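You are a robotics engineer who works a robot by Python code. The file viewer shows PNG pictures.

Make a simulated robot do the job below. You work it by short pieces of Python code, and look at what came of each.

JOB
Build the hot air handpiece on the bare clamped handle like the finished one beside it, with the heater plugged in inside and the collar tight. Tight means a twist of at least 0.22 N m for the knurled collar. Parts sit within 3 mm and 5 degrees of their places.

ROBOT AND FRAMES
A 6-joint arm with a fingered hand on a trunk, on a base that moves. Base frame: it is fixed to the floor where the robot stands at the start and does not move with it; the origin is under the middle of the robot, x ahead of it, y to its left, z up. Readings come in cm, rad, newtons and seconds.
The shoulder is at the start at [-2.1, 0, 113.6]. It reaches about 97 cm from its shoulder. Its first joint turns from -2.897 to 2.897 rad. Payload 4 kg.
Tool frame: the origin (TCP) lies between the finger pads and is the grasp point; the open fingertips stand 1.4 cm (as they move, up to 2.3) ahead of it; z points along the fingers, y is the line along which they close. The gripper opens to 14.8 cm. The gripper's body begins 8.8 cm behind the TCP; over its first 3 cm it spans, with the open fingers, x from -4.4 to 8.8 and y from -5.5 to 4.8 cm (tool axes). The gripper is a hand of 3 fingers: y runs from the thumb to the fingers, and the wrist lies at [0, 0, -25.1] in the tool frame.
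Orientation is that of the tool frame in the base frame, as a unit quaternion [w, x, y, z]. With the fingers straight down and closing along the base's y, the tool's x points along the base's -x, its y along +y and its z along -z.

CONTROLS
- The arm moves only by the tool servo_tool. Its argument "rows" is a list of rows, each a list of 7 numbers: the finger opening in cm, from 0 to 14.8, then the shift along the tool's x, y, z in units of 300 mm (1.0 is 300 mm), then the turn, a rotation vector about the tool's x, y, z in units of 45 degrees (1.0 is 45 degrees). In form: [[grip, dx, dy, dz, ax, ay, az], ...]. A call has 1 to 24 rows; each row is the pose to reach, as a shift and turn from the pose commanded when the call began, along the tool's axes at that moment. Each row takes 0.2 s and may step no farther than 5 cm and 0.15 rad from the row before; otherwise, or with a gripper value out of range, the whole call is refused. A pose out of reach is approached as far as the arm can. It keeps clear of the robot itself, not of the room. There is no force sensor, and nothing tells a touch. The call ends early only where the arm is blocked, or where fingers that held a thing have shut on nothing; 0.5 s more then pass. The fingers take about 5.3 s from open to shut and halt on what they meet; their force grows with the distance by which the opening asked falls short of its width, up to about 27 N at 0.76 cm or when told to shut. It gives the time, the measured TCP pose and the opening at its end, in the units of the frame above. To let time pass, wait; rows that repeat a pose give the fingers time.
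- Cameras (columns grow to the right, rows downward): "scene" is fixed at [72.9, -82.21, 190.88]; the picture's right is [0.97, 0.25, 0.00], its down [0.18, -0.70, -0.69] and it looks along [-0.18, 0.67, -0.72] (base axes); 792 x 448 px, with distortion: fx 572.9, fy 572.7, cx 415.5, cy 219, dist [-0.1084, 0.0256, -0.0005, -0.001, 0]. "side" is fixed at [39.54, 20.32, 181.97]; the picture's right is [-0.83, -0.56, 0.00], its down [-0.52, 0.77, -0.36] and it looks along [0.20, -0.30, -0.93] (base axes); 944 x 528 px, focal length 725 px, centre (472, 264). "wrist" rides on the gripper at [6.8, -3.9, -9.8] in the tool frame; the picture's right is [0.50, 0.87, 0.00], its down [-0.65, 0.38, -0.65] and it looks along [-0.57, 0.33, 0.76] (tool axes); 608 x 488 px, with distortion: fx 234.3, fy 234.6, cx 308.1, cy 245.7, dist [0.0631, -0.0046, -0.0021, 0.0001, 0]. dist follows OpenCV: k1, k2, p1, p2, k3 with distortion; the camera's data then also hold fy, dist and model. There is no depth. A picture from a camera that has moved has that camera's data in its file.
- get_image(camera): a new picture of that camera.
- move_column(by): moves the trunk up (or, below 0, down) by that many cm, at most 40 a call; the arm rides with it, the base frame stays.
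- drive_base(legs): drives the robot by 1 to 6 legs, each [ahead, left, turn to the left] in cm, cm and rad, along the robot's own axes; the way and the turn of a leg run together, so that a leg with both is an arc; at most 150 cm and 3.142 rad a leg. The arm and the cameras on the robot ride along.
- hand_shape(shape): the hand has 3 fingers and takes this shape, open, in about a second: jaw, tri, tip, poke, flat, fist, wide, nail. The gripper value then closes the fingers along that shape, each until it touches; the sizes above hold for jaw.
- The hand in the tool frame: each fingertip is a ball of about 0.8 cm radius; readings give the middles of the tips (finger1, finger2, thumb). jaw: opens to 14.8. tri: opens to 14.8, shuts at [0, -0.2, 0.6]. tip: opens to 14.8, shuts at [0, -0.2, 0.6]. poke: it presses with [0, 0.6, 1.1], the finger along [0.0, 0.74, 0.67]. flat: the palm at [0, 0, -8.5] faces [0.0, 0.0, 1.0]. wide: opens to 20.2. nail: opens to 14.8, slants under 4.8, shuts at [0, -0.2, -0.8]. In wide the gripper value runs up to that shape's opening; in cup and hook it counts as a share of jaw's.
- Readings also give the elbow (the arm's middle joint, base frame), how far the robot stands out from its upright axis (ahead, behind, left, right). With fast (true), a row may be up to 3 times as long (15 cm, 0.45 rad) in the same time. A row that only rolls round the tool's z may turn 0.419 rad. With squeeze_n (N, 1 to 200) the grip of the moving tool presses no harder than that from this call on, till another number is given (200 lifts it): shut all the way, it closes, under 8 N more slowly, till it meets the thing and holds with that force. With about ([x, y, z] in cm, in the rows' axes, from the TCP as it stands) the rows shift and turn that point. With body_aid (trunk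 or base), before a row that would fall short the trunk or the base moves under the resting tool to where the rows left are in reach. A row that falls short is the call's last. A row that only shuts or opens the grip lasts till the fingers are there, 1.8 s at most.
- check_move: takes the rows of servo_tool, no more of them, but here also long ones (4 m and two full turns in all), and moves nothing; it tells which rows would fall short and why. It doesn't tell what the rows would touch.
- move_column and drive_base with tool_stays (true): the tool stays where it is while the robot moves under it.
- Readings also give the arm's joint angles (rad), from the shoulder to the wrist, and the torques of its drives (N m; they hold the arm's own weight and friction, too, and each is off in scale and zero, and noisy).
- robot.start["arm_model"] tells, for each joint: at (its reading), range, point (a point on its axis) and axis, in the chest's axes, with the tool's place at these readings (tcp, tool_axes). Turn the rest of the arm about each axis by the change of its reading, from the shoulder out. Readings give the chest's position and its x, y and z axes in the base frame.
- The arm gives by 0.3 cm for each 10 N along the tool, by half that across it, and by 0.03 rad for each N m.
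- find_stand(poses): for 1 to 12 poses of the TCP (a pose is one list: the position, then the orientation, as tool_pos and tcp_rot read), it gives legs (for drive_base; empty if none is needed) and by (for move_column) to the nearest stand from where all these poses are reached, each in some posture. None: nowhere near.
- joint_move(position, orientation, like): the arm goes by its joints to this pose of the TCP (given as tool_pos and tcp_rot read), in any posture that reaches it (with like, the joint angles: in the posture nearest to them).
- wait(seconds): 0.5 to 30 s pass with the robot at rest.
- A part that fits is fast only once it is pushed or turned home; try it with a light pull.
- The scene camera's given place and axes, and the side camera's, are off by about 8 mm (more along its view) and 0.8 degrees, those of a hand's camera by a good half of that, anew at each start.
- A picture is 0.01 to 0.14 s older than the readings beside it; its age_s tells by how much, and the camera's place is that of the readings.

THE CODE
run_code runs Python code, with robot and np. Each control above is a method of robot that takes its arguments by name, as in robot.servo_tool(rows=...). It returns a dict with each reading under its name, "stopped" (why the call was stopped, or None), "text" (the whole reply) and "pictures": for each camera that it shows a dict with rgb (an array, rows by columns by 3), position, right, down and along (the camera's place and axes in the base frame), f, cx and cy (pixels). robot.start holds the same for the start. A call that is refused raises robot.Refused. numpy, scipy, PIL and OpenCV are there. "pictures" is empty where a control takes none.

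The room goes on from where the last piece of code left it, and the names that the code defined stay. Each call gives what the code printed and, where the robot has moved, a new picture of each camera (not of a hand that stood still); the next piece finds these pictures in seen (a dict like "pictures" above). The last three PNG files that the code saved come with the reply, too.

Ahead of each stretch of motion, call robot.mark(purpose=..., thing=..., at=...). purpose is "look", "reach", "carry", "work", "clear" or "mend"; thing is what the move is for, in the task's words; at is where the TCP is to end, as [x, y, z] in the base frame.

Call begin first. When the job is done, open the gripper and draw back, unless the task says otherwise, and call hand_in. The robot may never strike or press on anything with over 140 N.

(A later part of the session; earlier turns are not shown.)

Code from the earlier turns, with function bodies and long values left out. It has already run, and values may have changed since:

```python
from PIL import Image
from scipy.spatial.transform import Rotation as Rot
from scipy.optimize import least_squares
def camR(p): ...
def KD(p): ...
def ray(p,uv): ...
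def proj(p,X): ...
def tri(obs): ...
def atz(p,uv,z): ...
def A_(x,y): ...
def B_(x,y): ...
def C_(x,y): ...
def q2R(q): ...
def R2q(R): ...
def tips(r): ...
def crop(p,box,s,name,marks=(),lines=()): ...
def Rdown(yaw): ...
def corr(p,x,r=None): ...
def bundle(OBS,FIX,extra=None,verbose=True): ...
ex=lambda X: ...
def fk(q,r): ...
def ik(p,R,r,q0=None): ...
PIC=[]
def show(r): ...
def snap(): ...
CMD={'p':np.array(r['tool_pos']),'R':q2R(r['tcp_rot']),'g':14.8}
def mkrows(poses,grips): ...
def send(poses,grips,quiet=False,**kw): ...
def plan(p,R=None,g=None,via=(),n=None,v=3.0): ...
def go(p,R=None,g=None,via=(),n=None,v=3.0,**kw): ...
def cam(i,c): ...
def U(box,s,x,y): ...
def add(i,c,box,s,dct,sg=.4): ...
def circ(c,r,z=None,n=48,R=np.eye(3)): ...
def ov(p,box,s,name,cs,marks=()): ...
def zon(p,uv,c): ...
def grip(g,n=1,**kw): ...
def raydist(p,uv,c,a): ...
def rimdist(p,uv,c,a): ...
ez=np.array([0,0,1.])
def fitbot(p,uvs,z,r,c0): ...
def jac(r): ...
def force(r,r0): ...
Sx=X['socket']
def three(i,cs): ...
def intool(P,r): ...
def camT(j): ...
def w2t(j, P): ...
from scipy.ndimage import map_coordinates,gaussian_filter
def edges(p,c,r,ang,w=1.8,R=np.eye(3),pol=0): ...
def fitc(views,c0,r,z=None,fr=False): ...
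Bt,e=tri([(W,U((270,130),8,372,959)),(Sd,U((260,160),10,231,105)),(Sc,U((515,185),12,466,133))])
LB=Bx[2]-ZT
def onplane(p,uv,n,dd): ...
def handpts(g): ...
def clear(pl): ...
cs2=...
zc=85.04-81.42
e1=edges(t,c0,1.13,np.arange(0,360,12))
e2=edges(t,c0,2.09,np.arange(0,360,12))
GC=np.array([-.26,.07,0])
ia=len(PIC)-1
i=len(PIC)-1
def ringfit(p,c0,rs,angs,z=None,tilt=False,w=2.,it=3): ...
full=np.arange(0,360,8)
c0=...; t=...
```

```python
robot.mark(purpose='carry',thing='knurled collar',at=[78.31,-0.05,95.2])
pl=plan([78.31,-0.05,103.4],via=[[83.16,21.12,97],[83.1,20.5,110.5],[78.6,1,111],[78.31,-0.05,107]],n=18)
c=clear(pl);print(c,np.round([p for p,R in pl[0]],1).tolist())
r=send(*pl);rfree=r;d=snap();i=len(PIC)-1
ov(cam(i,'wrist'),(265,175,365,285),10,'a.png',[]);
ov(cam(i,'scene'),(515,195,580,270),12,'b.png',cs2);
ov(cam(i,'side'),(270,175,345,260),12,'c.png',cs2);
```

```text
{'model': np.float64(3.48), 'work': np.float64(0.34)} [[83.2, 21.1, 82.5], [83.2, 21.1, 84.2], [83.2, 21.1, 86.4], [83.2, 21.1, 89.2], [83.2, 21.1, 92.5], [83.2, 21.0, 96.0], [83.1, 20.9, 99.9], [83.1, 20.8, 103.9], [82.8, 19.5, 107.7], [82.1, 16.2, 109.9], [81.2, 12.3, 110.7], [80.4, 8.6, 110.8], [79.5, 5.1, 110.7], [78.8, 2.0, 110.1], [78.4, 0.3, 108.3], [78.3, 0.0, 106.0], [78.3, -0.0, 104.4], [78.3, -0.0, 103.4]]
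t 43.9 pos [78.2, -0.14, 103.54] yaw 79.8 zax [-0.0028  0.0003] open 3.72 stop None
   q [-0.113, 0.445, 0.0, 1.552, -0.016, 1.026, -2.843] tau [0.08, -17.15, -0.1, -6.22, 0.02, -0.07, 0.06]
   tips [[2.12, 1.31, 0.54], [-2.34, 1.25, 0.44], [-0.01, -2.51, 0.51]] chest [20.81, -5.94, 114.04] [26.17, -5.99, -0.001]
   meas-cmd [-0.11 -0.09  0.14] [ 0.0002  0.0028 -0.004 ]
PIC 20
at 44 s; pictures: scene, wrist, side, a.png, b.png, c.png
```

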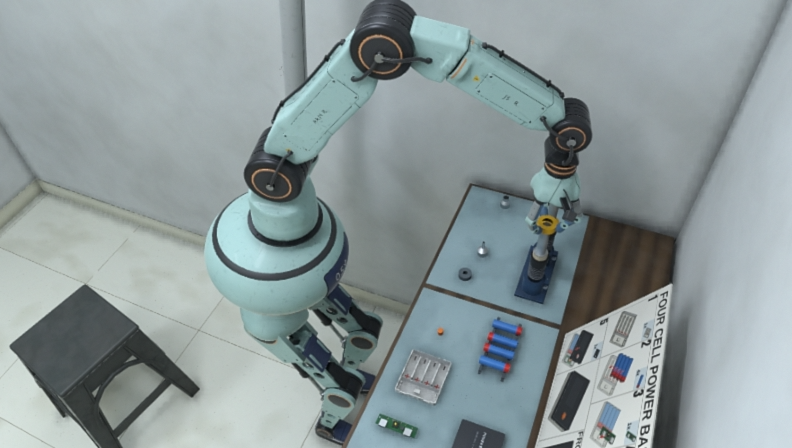

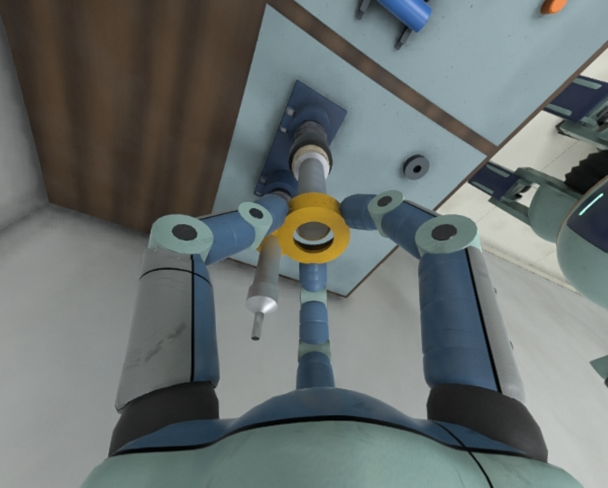

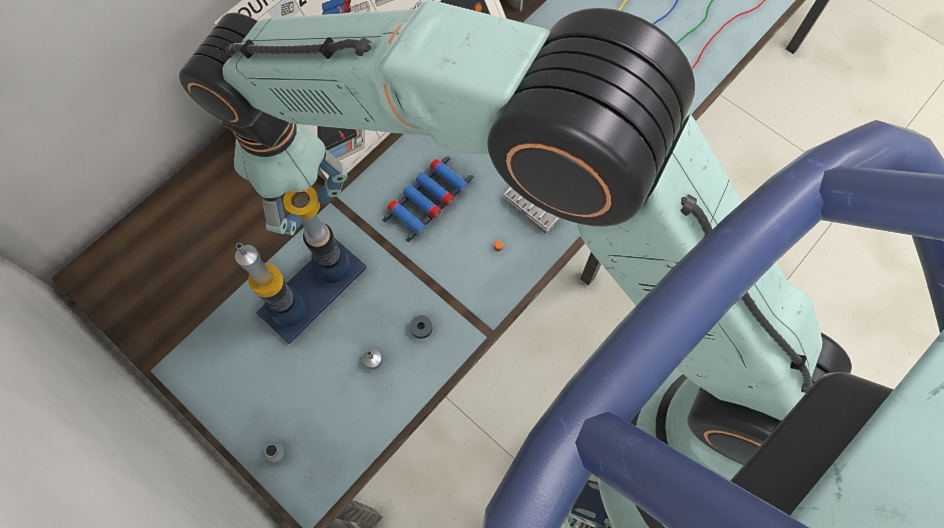

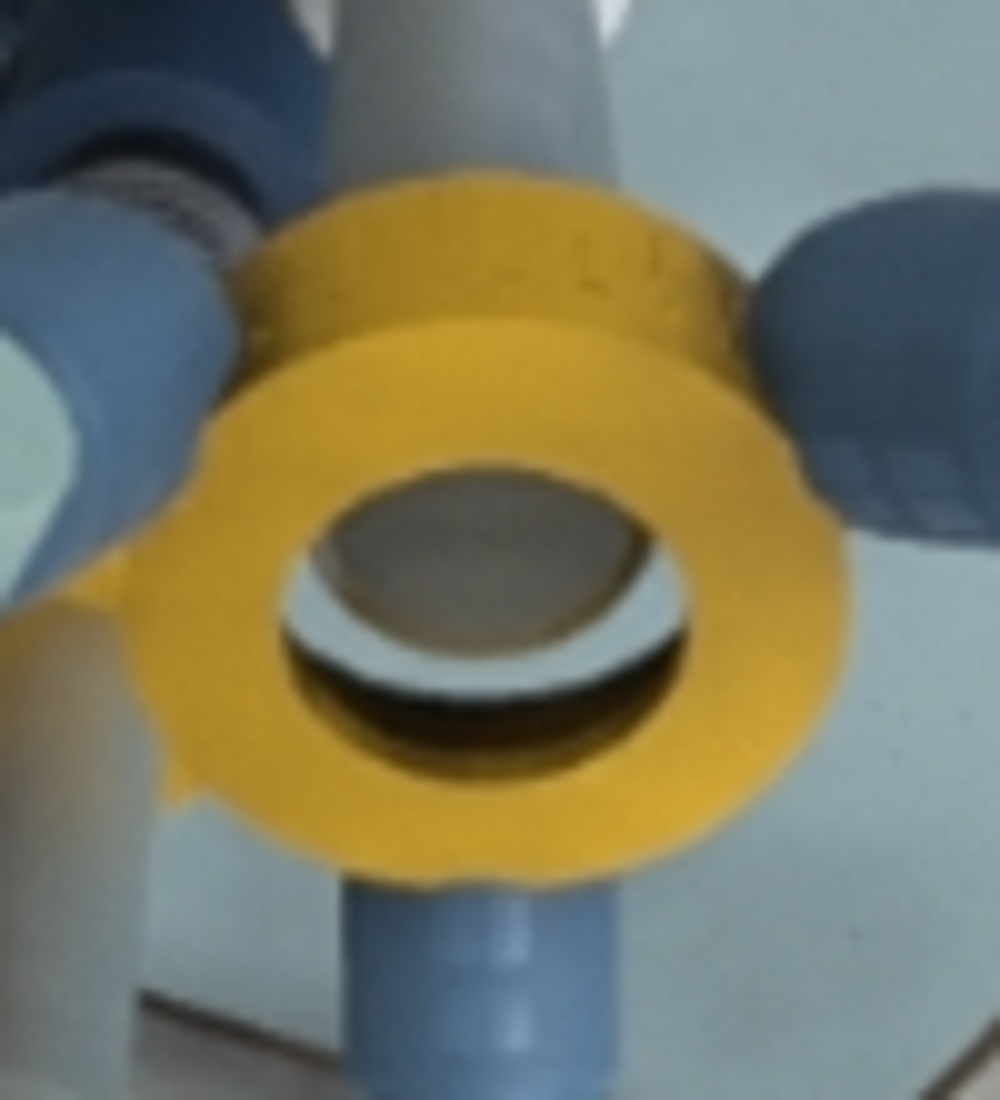

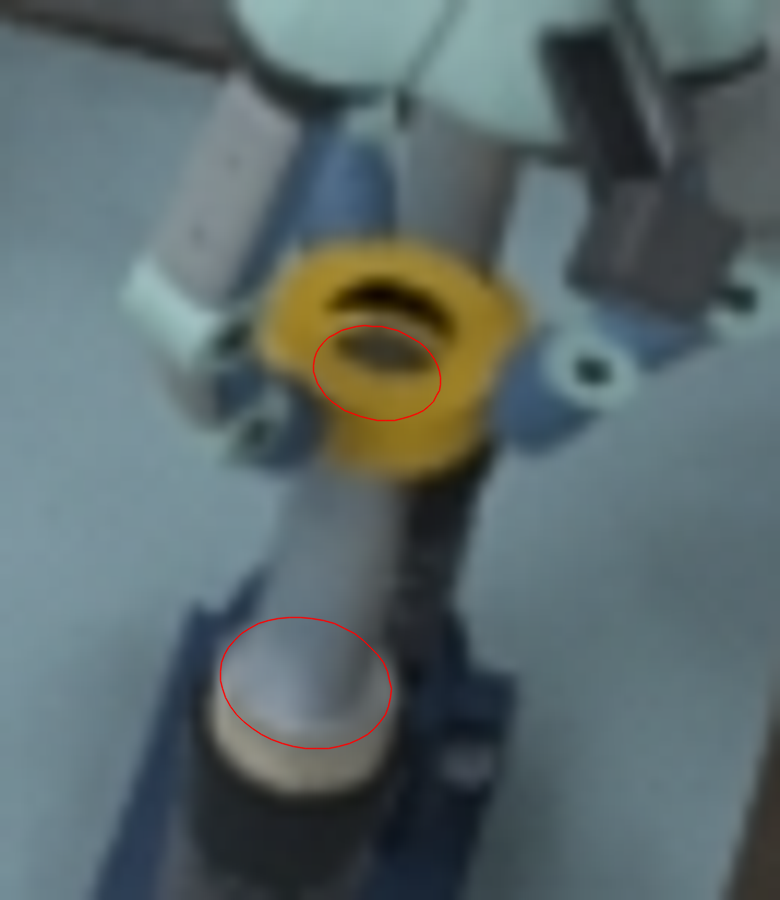

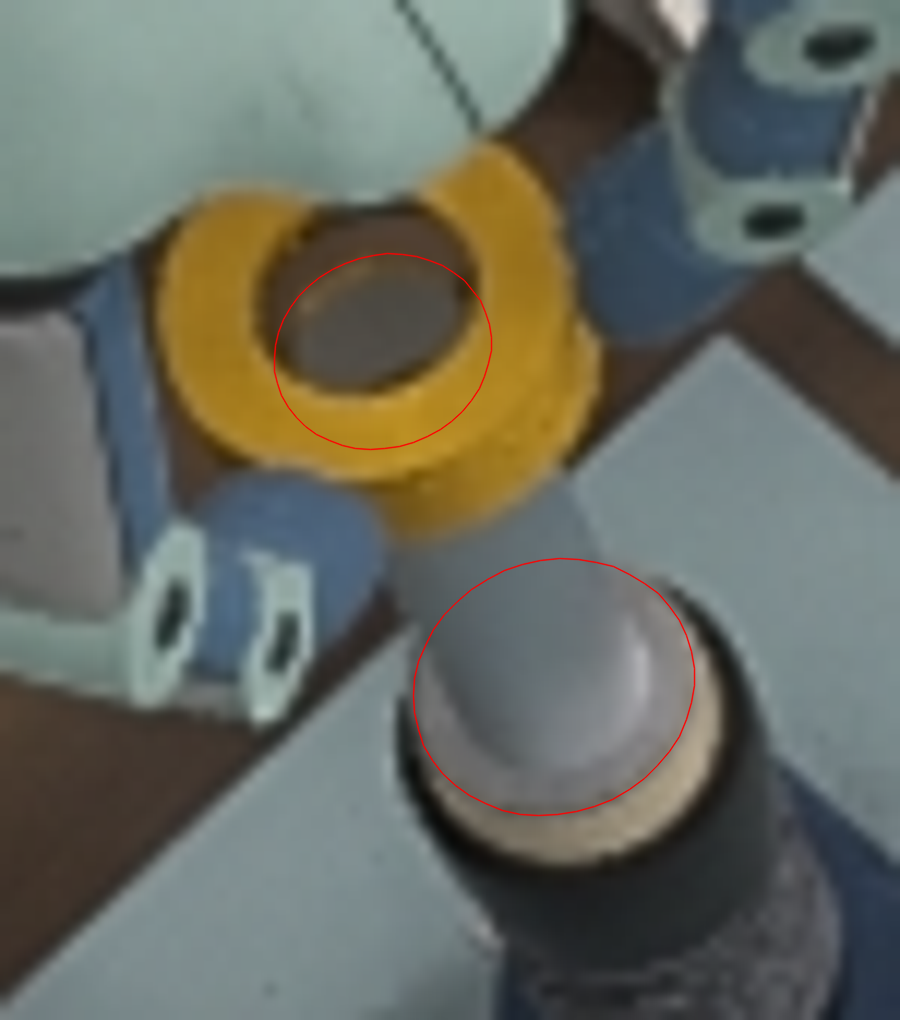

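```python
t=camT(20);Sd=cam(20,'side');Rt=q2R(r['tcp_rot'])
vc,s,E=ringfit(t,[-.36,.09,.11],[2.08,1.135],[np.r_[-70:10:8,50:130:8,170:200:8],full],tilt=True);print('collar tool',vc,s)
BT,s,_=ringfit(cam(17,'side'),Sx+[0,0,LB],[1.11],[full],z=Sx[2]+LB,w=1.);print('barrel world',BT,s)
for dz in (.9,1.0,1.1,1.2,1.3):
    vb,s,Eb=ringfit(t,vc[:3]+[0,0,dz],[1.09],[np.r_[100:205:6]],z=vc[2]+dz)
    vs,s2,Es=ringfit(Sd,BT[:3]+[0,0,dz],[2.08,1.135],[np.r_[20:120:8,240:280:8],np.r_[20:280:10]],z=BT[2]+dz)
    print(dz,'collar-barrel: wrist',np.round(Rt@(vc[:3]-vb[:3]),3),s,'side',np.round(vs[:3]-BT[:3],3),s2)
crop(t,(265,175,365,285),9,'a.png',sum(E+Eb,[]));crop(Sd,(270,175,345,240),12,'b.png',sum(Es,[]));
print(ringfit(camT(14),w2t(14,Bt),[1.09],[np.r_[0:360:10]],w=1.)[:2])
```

```text
collar tool [-0.372  0.077  0.092 -0.001 -0.005] 0.023
barrel world [ 78.379   0.222 102.289  -0.     -0.   ] 0.01
0.9 collar-barrel: wrist [ 0.175 -0.116  0.899] 0.034 side [ 0.13  -0.162  0.9  ] 0.025
1.0 collar-barrel: wrist [-0.034  0.079  1.   ] 0.007 side [ 0.08  -0.138  1.   ] 0.025
1.1 collar-barrel: wrist [1.0e-03 2.0e-03 1.1e+00] 0.006 side [ 0.032 -0.114  1.1  ] 0.024
1.2 collar-barrel: wrist [ 0.031 -0.077  1.2  ] 0.005 side [-0.019 -0.088  1.2  ] 0.024
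1.3 collar-barrel: wrist [ 0.062 -0.156  1.3  ] 0.004 side [-0.068 -0.064  1.3  ] 0.025
(array([-0.237,  0.163, -1.012,  0.   ,  0.   ]), 0.006)
at 44 s; pictures: a.png, b.png
```

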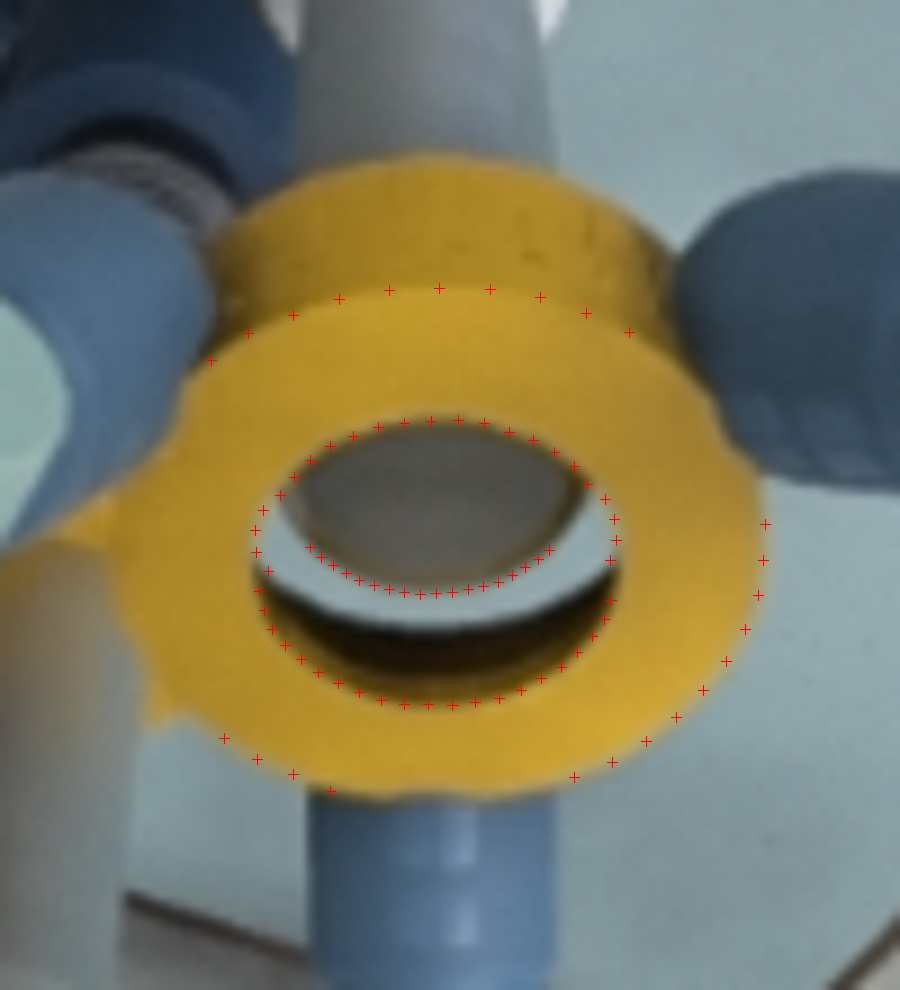

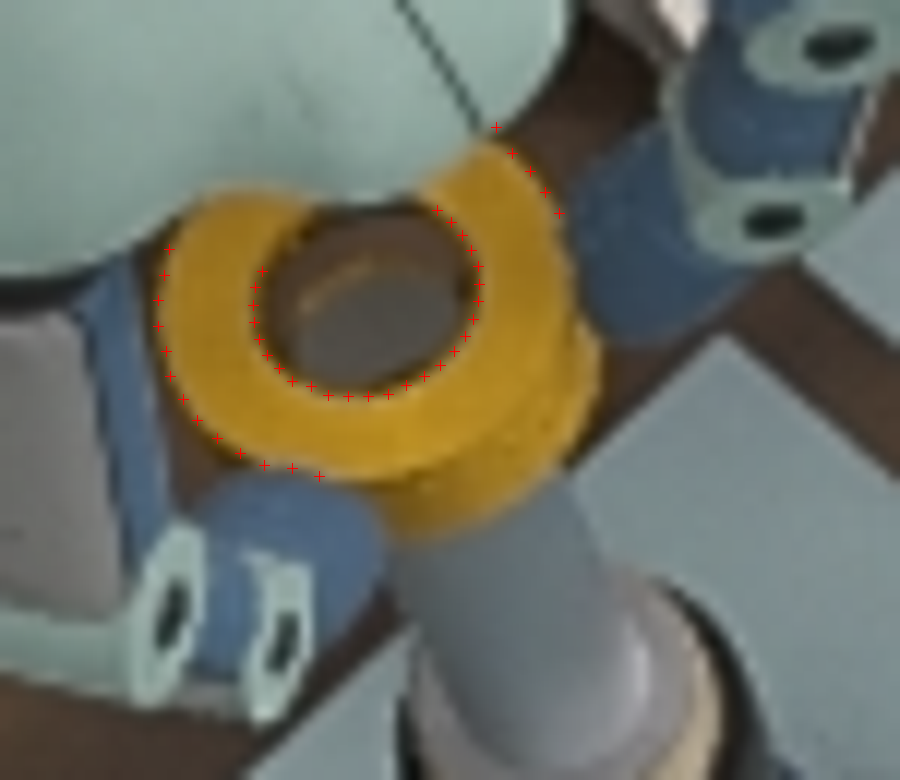

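```python
r=go([78.30,0.025,102.0],via=[[78.30,0.025,103.1]],n=5);F=force(r,rfree);print(F);d=snap();i=len(PIC)-1
ov(cam(i,'wrist'),(265,175,365,285),10,'a.png',[]);
ov(cam(i,'side'),(270,175,345,260),12,'c.png',cs2);
```

```text
t 45.0 pos [78.3, -0.09, 102.02] yaw 79.7 zax [0. 0.] open 3.72 stop None
   q [-0.113, 0.463, 0.0, 1.564, -0.016, 0.995, -2.841] tau [-0.43, -17.55, -0.16, -6.25, 0.04, -0.06, 0.07]
   tips [[2.12, 1.31, 0.54], [-2.21, 1.34, 0.47], [-0.01, -2.51, 0.51]] chest [20.81, -5.94, 114.04] [26.17, -5.99, -0.001]
   meas-cmd [ 0.   -0.12  0.02] [ 0.     -0.     -0.0053]
[-0.4  0.8  0.8]
PIC 21
at 45 s; pictures: scene, wrist, side, a.png, c.png
```

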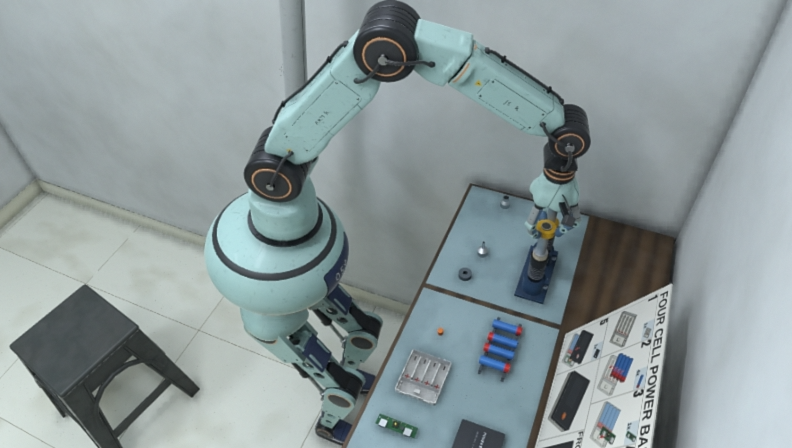

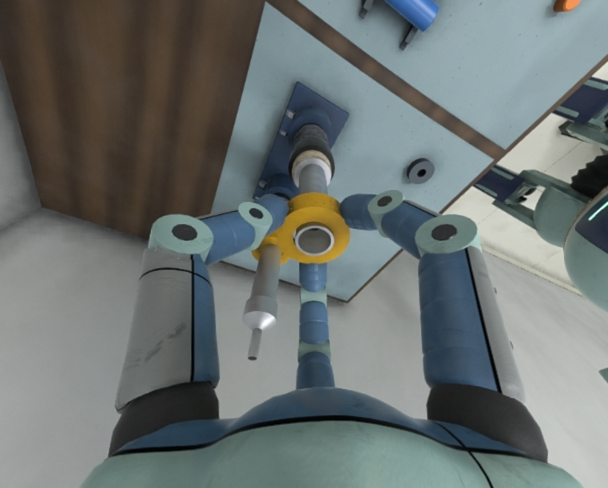

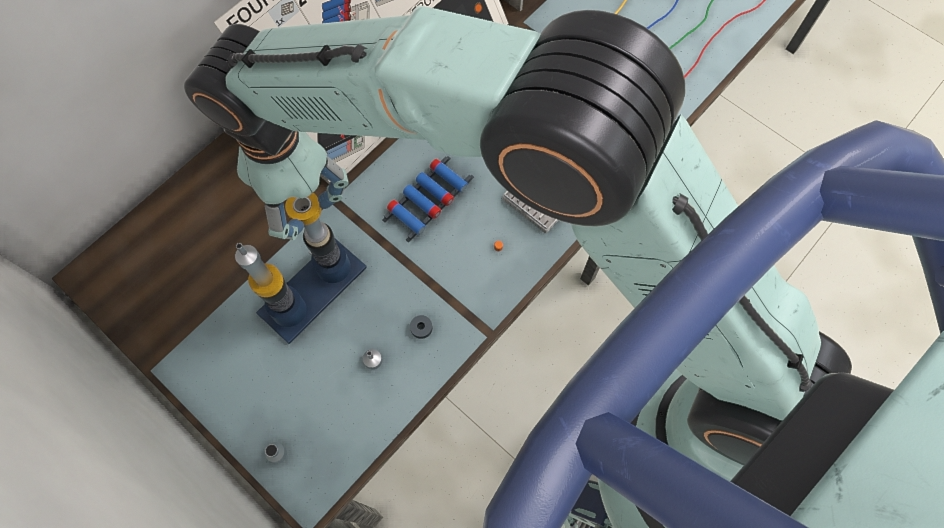

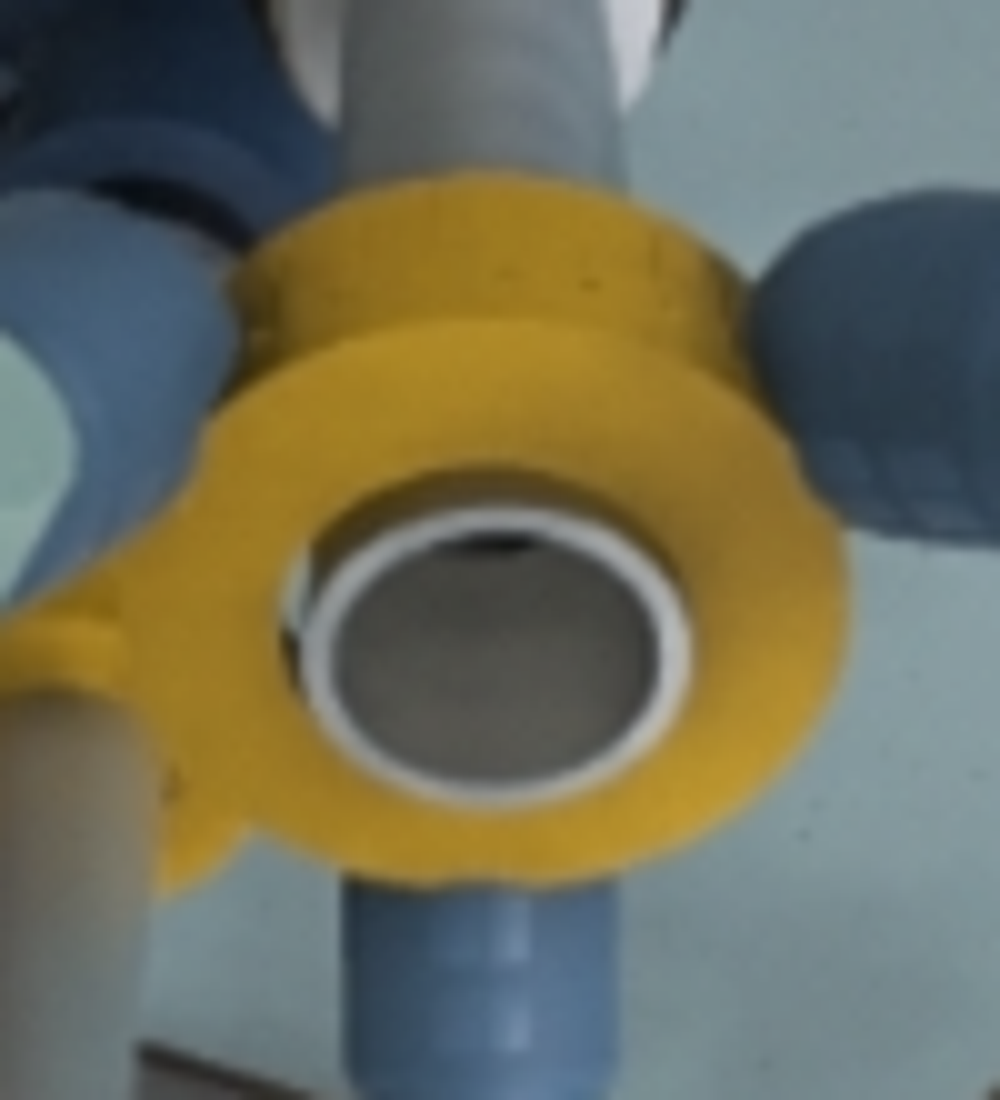

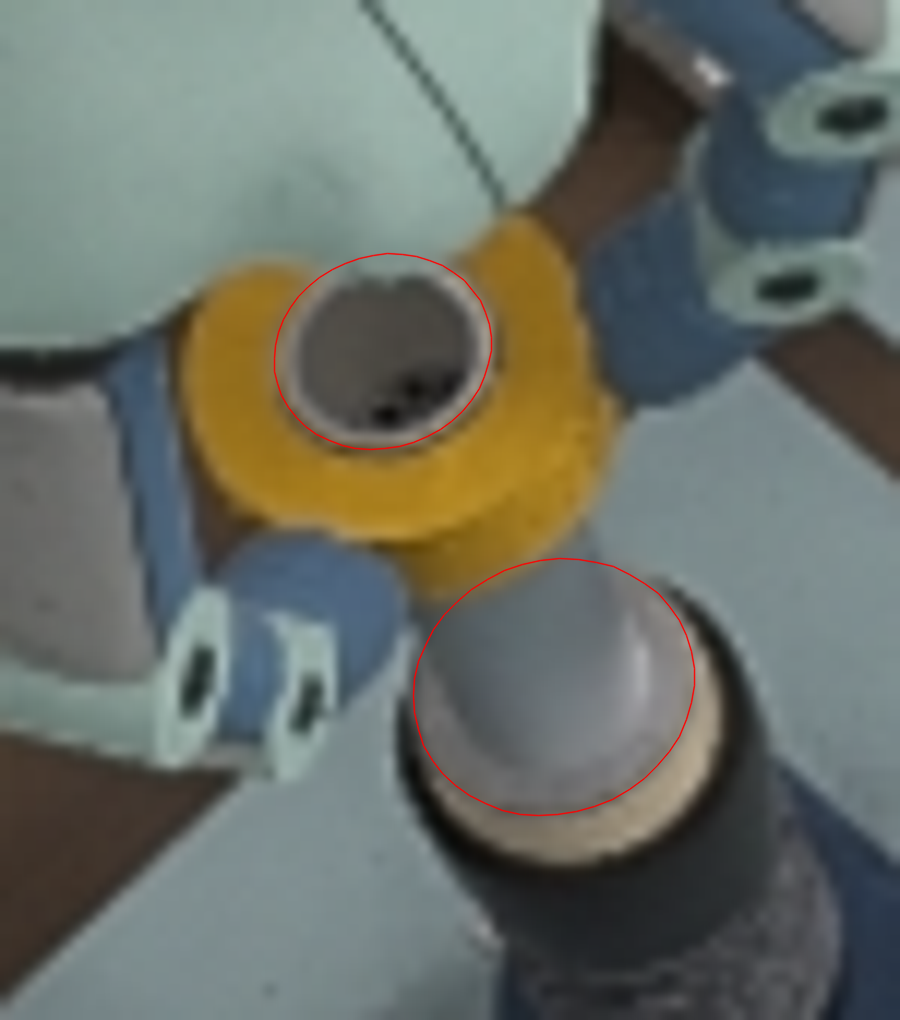

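```python
r=go([78.27,0.01,95.25],n=8);F=force(r,rfree);print(F);d=snap();i=len(PIC)-1
def views(i,cs=()):
    ov(cam(i,'wrist'),(215,170,415,420),4,'a.png',[]);
    ov(cam(i,'scene'),(505,205,580,285),11,'b.png',cs);
    ov(cam(i,'side'),(270,185,365,275),10,'c.png',cs);
cs3=[circ(Sx,2.08,94.45),circ(Sx,2.08,92.95)]
views(i,cs3)
```

```text
t 47.0 pos [78.28, 0.07, 95.21] yaw 79.7 zax [0. 0.] open 3.67 stop None
   q [-0.112, 0.557, 0.0, 1.62, -0.017, 0.846, -2.84] tau [-0.34, -18.52, -0.14, -6.09, 0.04, 0.04, 0.08]
   tips [[2.14, 1.22, 0.65], [-2.24, 1.25, 0.51], [-0.01, -2.51, 0.51]] chest [20.81, -5.94, 114.04] [26.17, -5.99, -0.001]
   meas-cmd [ 0.01  0.06 -0.04] [ 0.     -0.     -0.0053]
[-1.7  0.5  2.9]
PIC 22
at 47 s; pictures: scene, wrist, side, a.png, b.png, c.png
```

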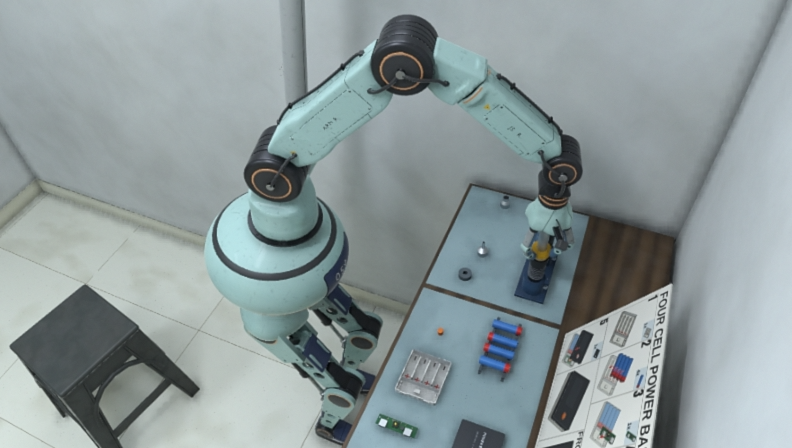

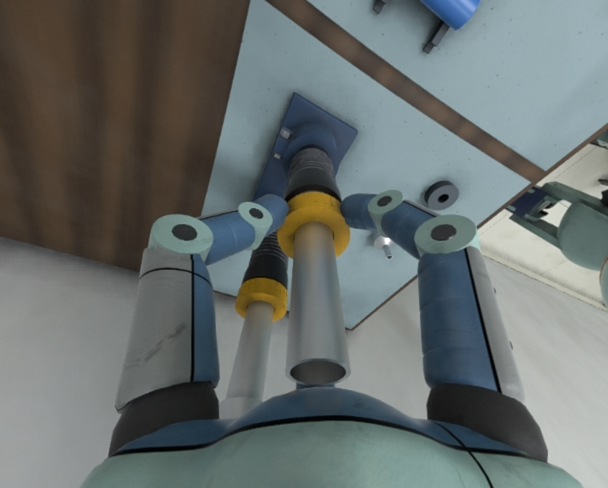

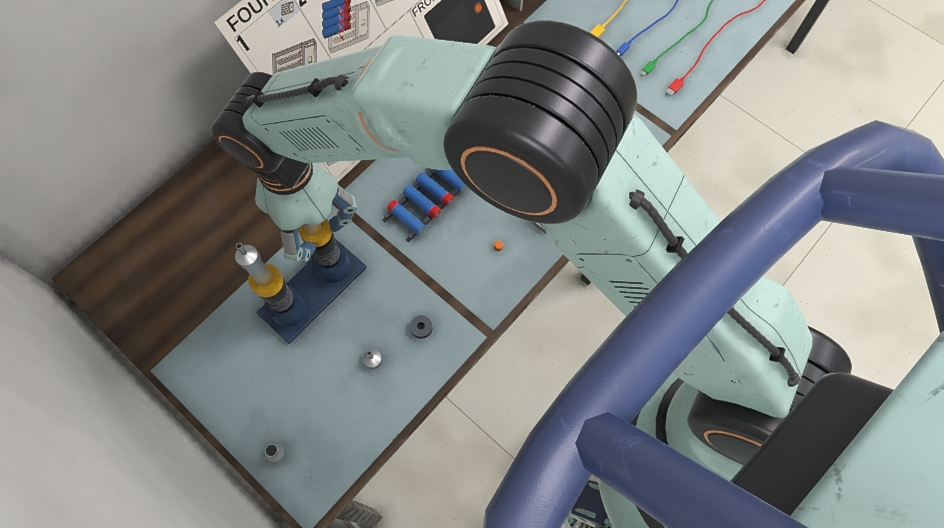

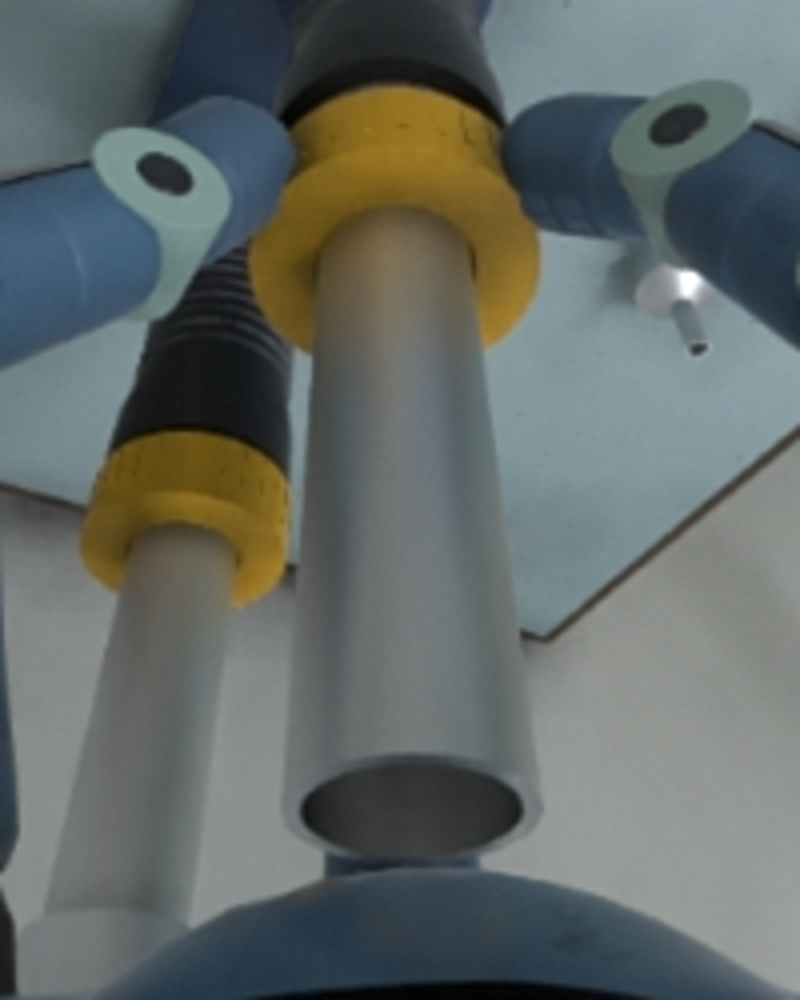

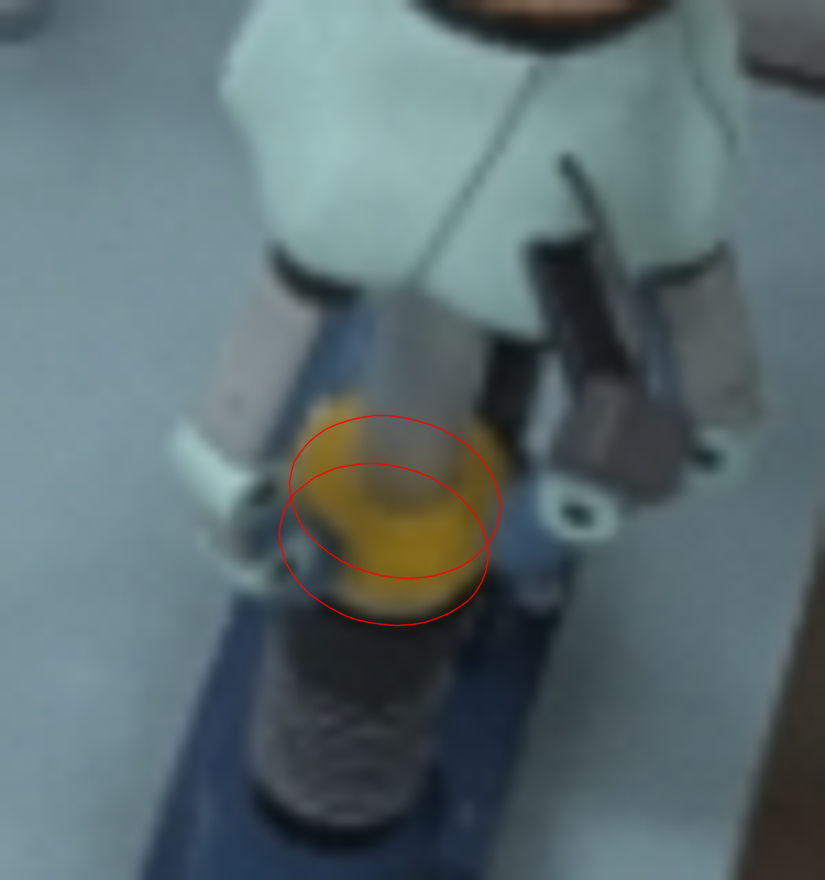

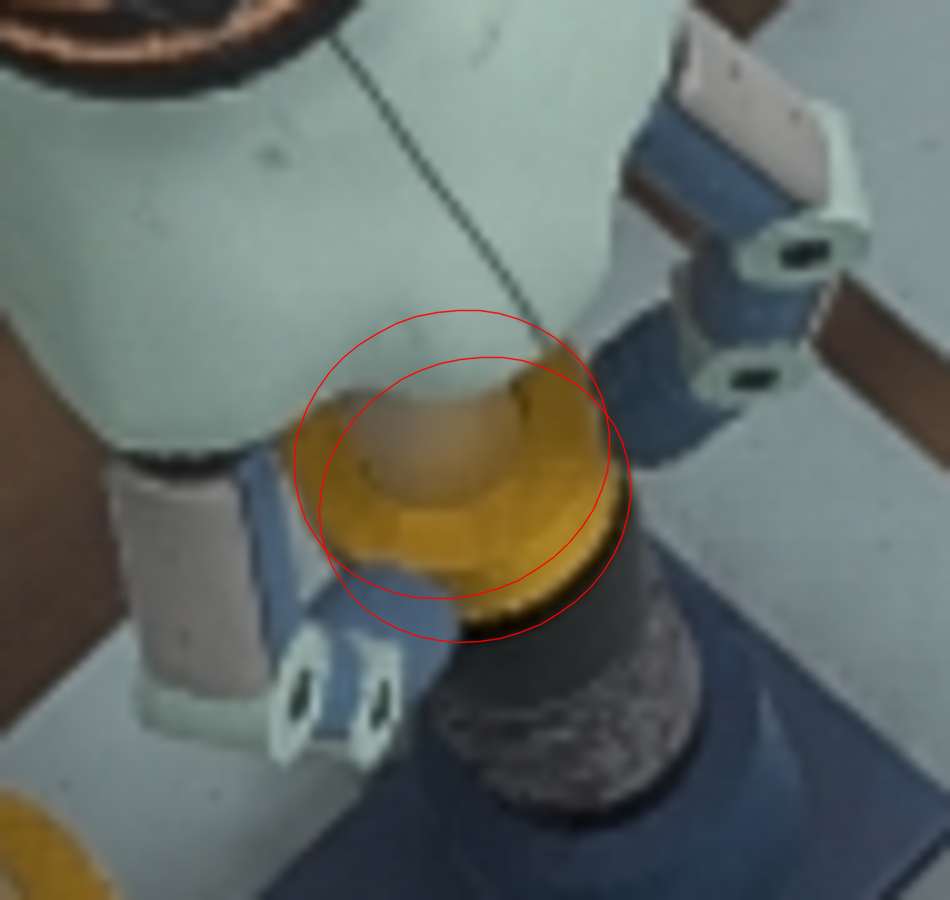

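```python
rfree=r
def state(j,show_=False,cz=None):
    t=camT(j);rr=PIC[j]['r'];best=None
    for dz in (-.15,0,.15):
        z=-(102.29-rr['tool_pos'][2])+dz
        try: v,s,E=ringfit(t,[-.3,.1,z],[.92],[np.arange(0,360,10)],w=4.,it=4)
        except Exception: continue
        sc=s+.01*(36-len(E[0]))
        if best is None or sc<best[0]: best=(sc,v,s,E)
    _,vb,sb,Eb=best
    vc,sc,Ec=ringfit(t,[vb[0]-.03,vb[1],.1 if cz is None else cz],[2.08],[np.r_[-70:10:8,50:110:6,190:240:6]],w=3.,it=4)
    print('barrel top',vb[:3],sb,'collar top',vc[:3],sc,'depth %.3f'%(vc[2]-vb[2]),'px',np.round(proj(t,vb[:3]),2),np.round(proj(t,vc[:3]),2))
    if show_: crop(t,(255,180,375,400),5,'a.png',sum(Eb+Ec,[]))
    return vb[:3],vc[:3]
state(22)
r=go([78.27,0.01,94.8],n=3);F=force(r,rfree);print(F);d=snap();i=len(PIC)-1
views(i,cs3);state(i,True);
```

```text
barrel top [-0.295  0.055 -7.106] 0.016 collar top [-0.368  0.081  0.118] 0.023 depth 7.224 px [317.41 372.98] [312.99 237.62]
t 47.7 pos [78.23, -0.0, 95.14] yaw 79.8 zax [0. 0.] open 3.67 stop None
   q [-0.112, 0.562, 0.0, 1.62, -0.019, 0.84, -2.84] tau [-0.63, -16.07, -0.08, -4.43, 0.03, 0.03, 0.13]
   tips [[2.14, 1.22, 0.65], [-2.24, 1.25, 0.51], [-0.01, -2.51, 0.51]] chest [20.8, -5.94, 114.04] [26.17, -5.99, -0.001]
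   meas-cmd [-0.04 -0.01  0.34] [ 0.    -0.    -0.004]
[-0.7  0.4 -4.4]
PIC 23
barrel top [-0.135 -0.009 -7.11 ] 0.043 collar top [ 0.013 -0.167 -0.243] 0.035 depth 6.867 px [318.29 370.92] [312.76 235.3 ]
at 48 s; pictures: scene, wrist, side, b.png, c.png, a.png
```

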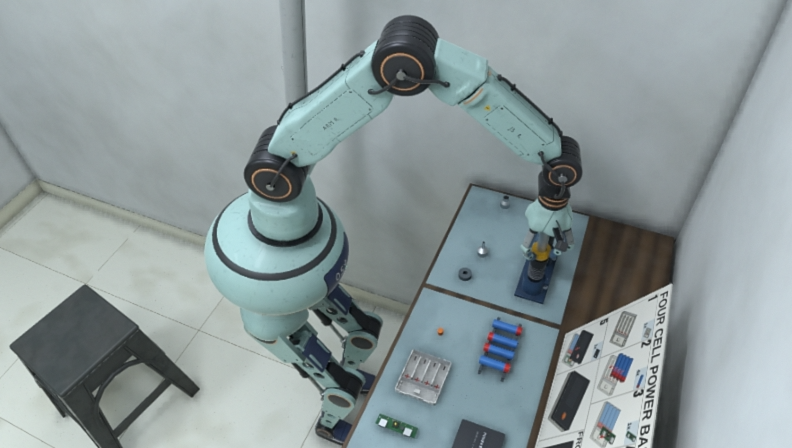

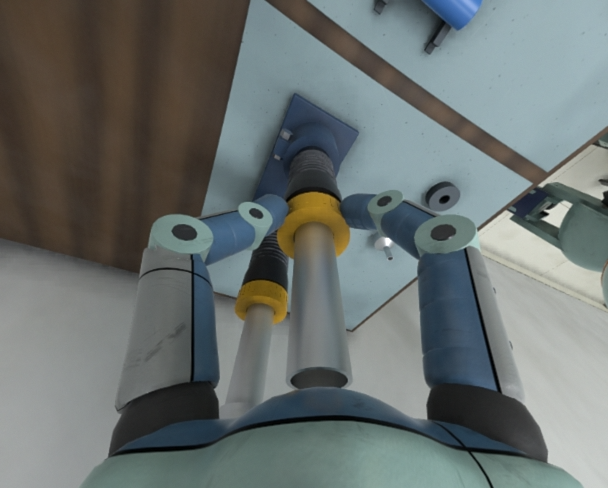

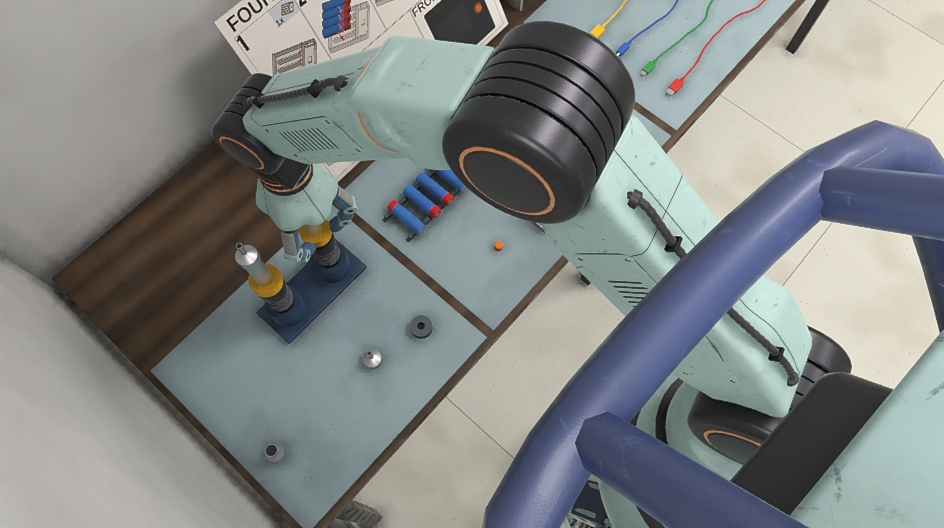

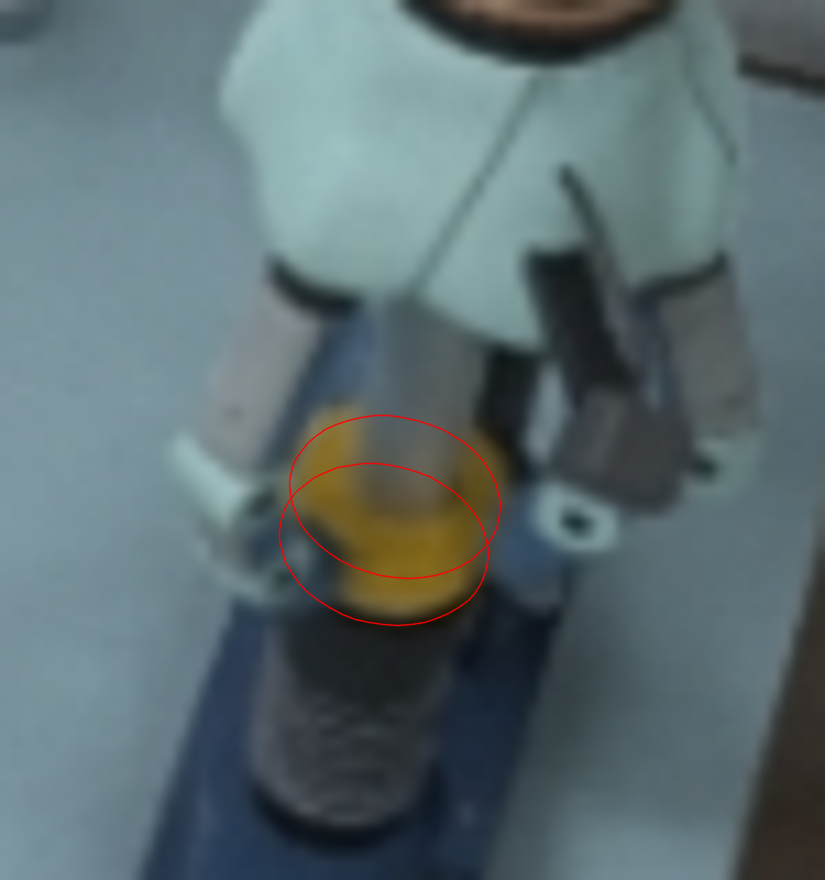

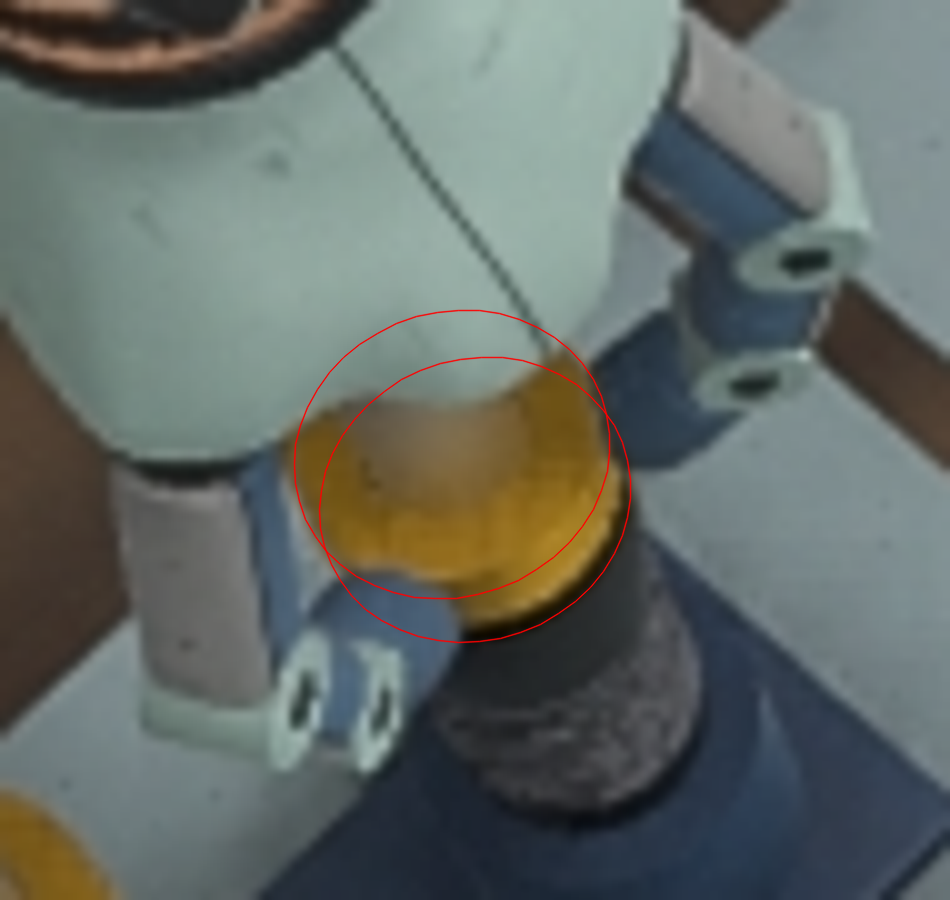

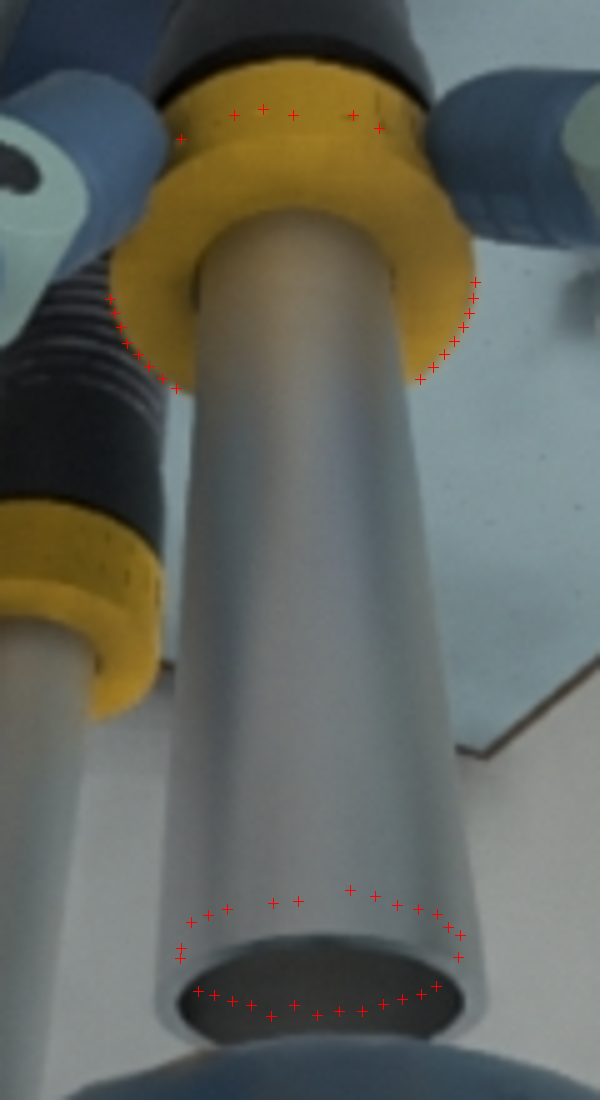

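```python
def state(j,show_=False):
    t=camT(j);im=gaussian_filter(t['rgb'].astype(float),(.6,.6,0));g=im.sum(2)
    col=g[340:400,314:325].mean(1);v0=340+np.argmin(np.gradient(col)[:46])
    zs=np.arange(-8.4,-5.5,.02);vv=[proj(t,np.array([-.3+.92*.866,.08-.92*.5,z]))[1] for z in zs];z=zs[np.argmin(abs(np.array(vv)-v0))]
    c=np.array([-.3,.08,z])
    for k in range(3):
        E=[u for u in edges(t,c,.92,np.arange(-150,91,8),w=4. if k==0 else 2.,pol=1) if u[1]<385+((u[0]-318)/17)**2]
        o=least_squares(lambda v:np.r_[[rimdist(t,u,v,ez)-.92 for u in E],.1*(v[:2]-[-.3,.08])],c,loss='soft_l1',f_scale=.02);c=o.x
    sb=np.std(o.fun)
    yl=(im[...,0]-im[...,2])[170:215,309:317].mean(1);v1=170+np.argmax(np.gradient(yl))
    zs=np.arange(-.6,1.5,.02);vv=[proj(t,np.array([c[0]+2.08*.866,c[1]-1.04,z+1.45]))[1] for z in zs];cc=np.r_[c[:2],zs[np.argmin(abs(np.array(vv)-v1))]]
    for k in range(3):
        E1=edges(t,cc+[0,0,1.45],2.08,np.r_[-60:1:6],w=3.);E2=edges(t,cc,2.08,np.r_[62:110:5,192:238:5],w=3.)
        o=least_squares(lambda v:np.r_[[rimdist(t,u,v+[0,0,1.45],ez)-2.08 for u in E1],[rimdist(t,u,v,ez)-2.08 for u in E2]],cc,loss='soft_l1',f_scale=.02);cc=o.x
    print('   barrel top',np.round(c,3),round(sb,3),'collar top',np.round(cc,3),round(np.std(o.fun),3),'depth %.3f'%(cc[2]-c[2]))
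    if show_: crop(t,(255,180,375,400),5,'a.png',E+E1+E2)
    return c,cc
state(22);state(23)
def yawof(R): return np.arctan2(-R[0,1],R[1,1])
def roll(y1,g,n,**kw):
    y0=yawof(CMD['R']);t=np.arange(1,n+1)/n;s=.5*t*t*(3-2*t)+.5*t
    return send([(CMD['p'],Rdown(y0+(np.radians(y1)-y0)*a)) for a in s],[g]*n,**kw)
robot.mark(purpose='work',thing='knurled collar',at=[78.27,0.01,94.5])
r=roll(0,0,7);print(force(r,rfree));d=snap();i=len(PIC)-1
views(i,cs3);state(i,True);
```

```text
barrel top [-0.311  0.067 -7.094] 0.003 collar top [-0.284  0.028  0.038] 0.025 depth 7.133
   barrel top [-0.183  0.021 -7.354] 0.049 collar top [-0.316  0.039  0.054] 0.047 depth 7.408
t 49.5 pos [78.27, 0.05, 94.99] yaw -0.0 zax [0.002 0.   ] open 3.67 stop None
   q [-0.113, 0.56, 0.0, 1.623, -0.019, 0.836, -1.447] tau [-0.51, -16.21, -0.14, -4.91, -0.04, 0.19, 0.07]
   tips [[2.14, 1.22, 0.65], [-2.21, 1.34, 0.47], [-0.01, -2.51, 0.51]] chest [20.79, -5.94, 114.04] [26.17, -5.99, -0.001]
   meas-cmd [0.   0.04 0.19] [ 0.    -0.002  0.   ]
[-0.2  0.3 -4.1]
PIC 24
   barrel top [-0.089 -0.022 -7.415] 0.048 collar top [-0.304  0.057  0.034] 0.013 depth 7.449
at 49 s; pictures: scene, wrist, side, b.png, c.png, a.png
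```

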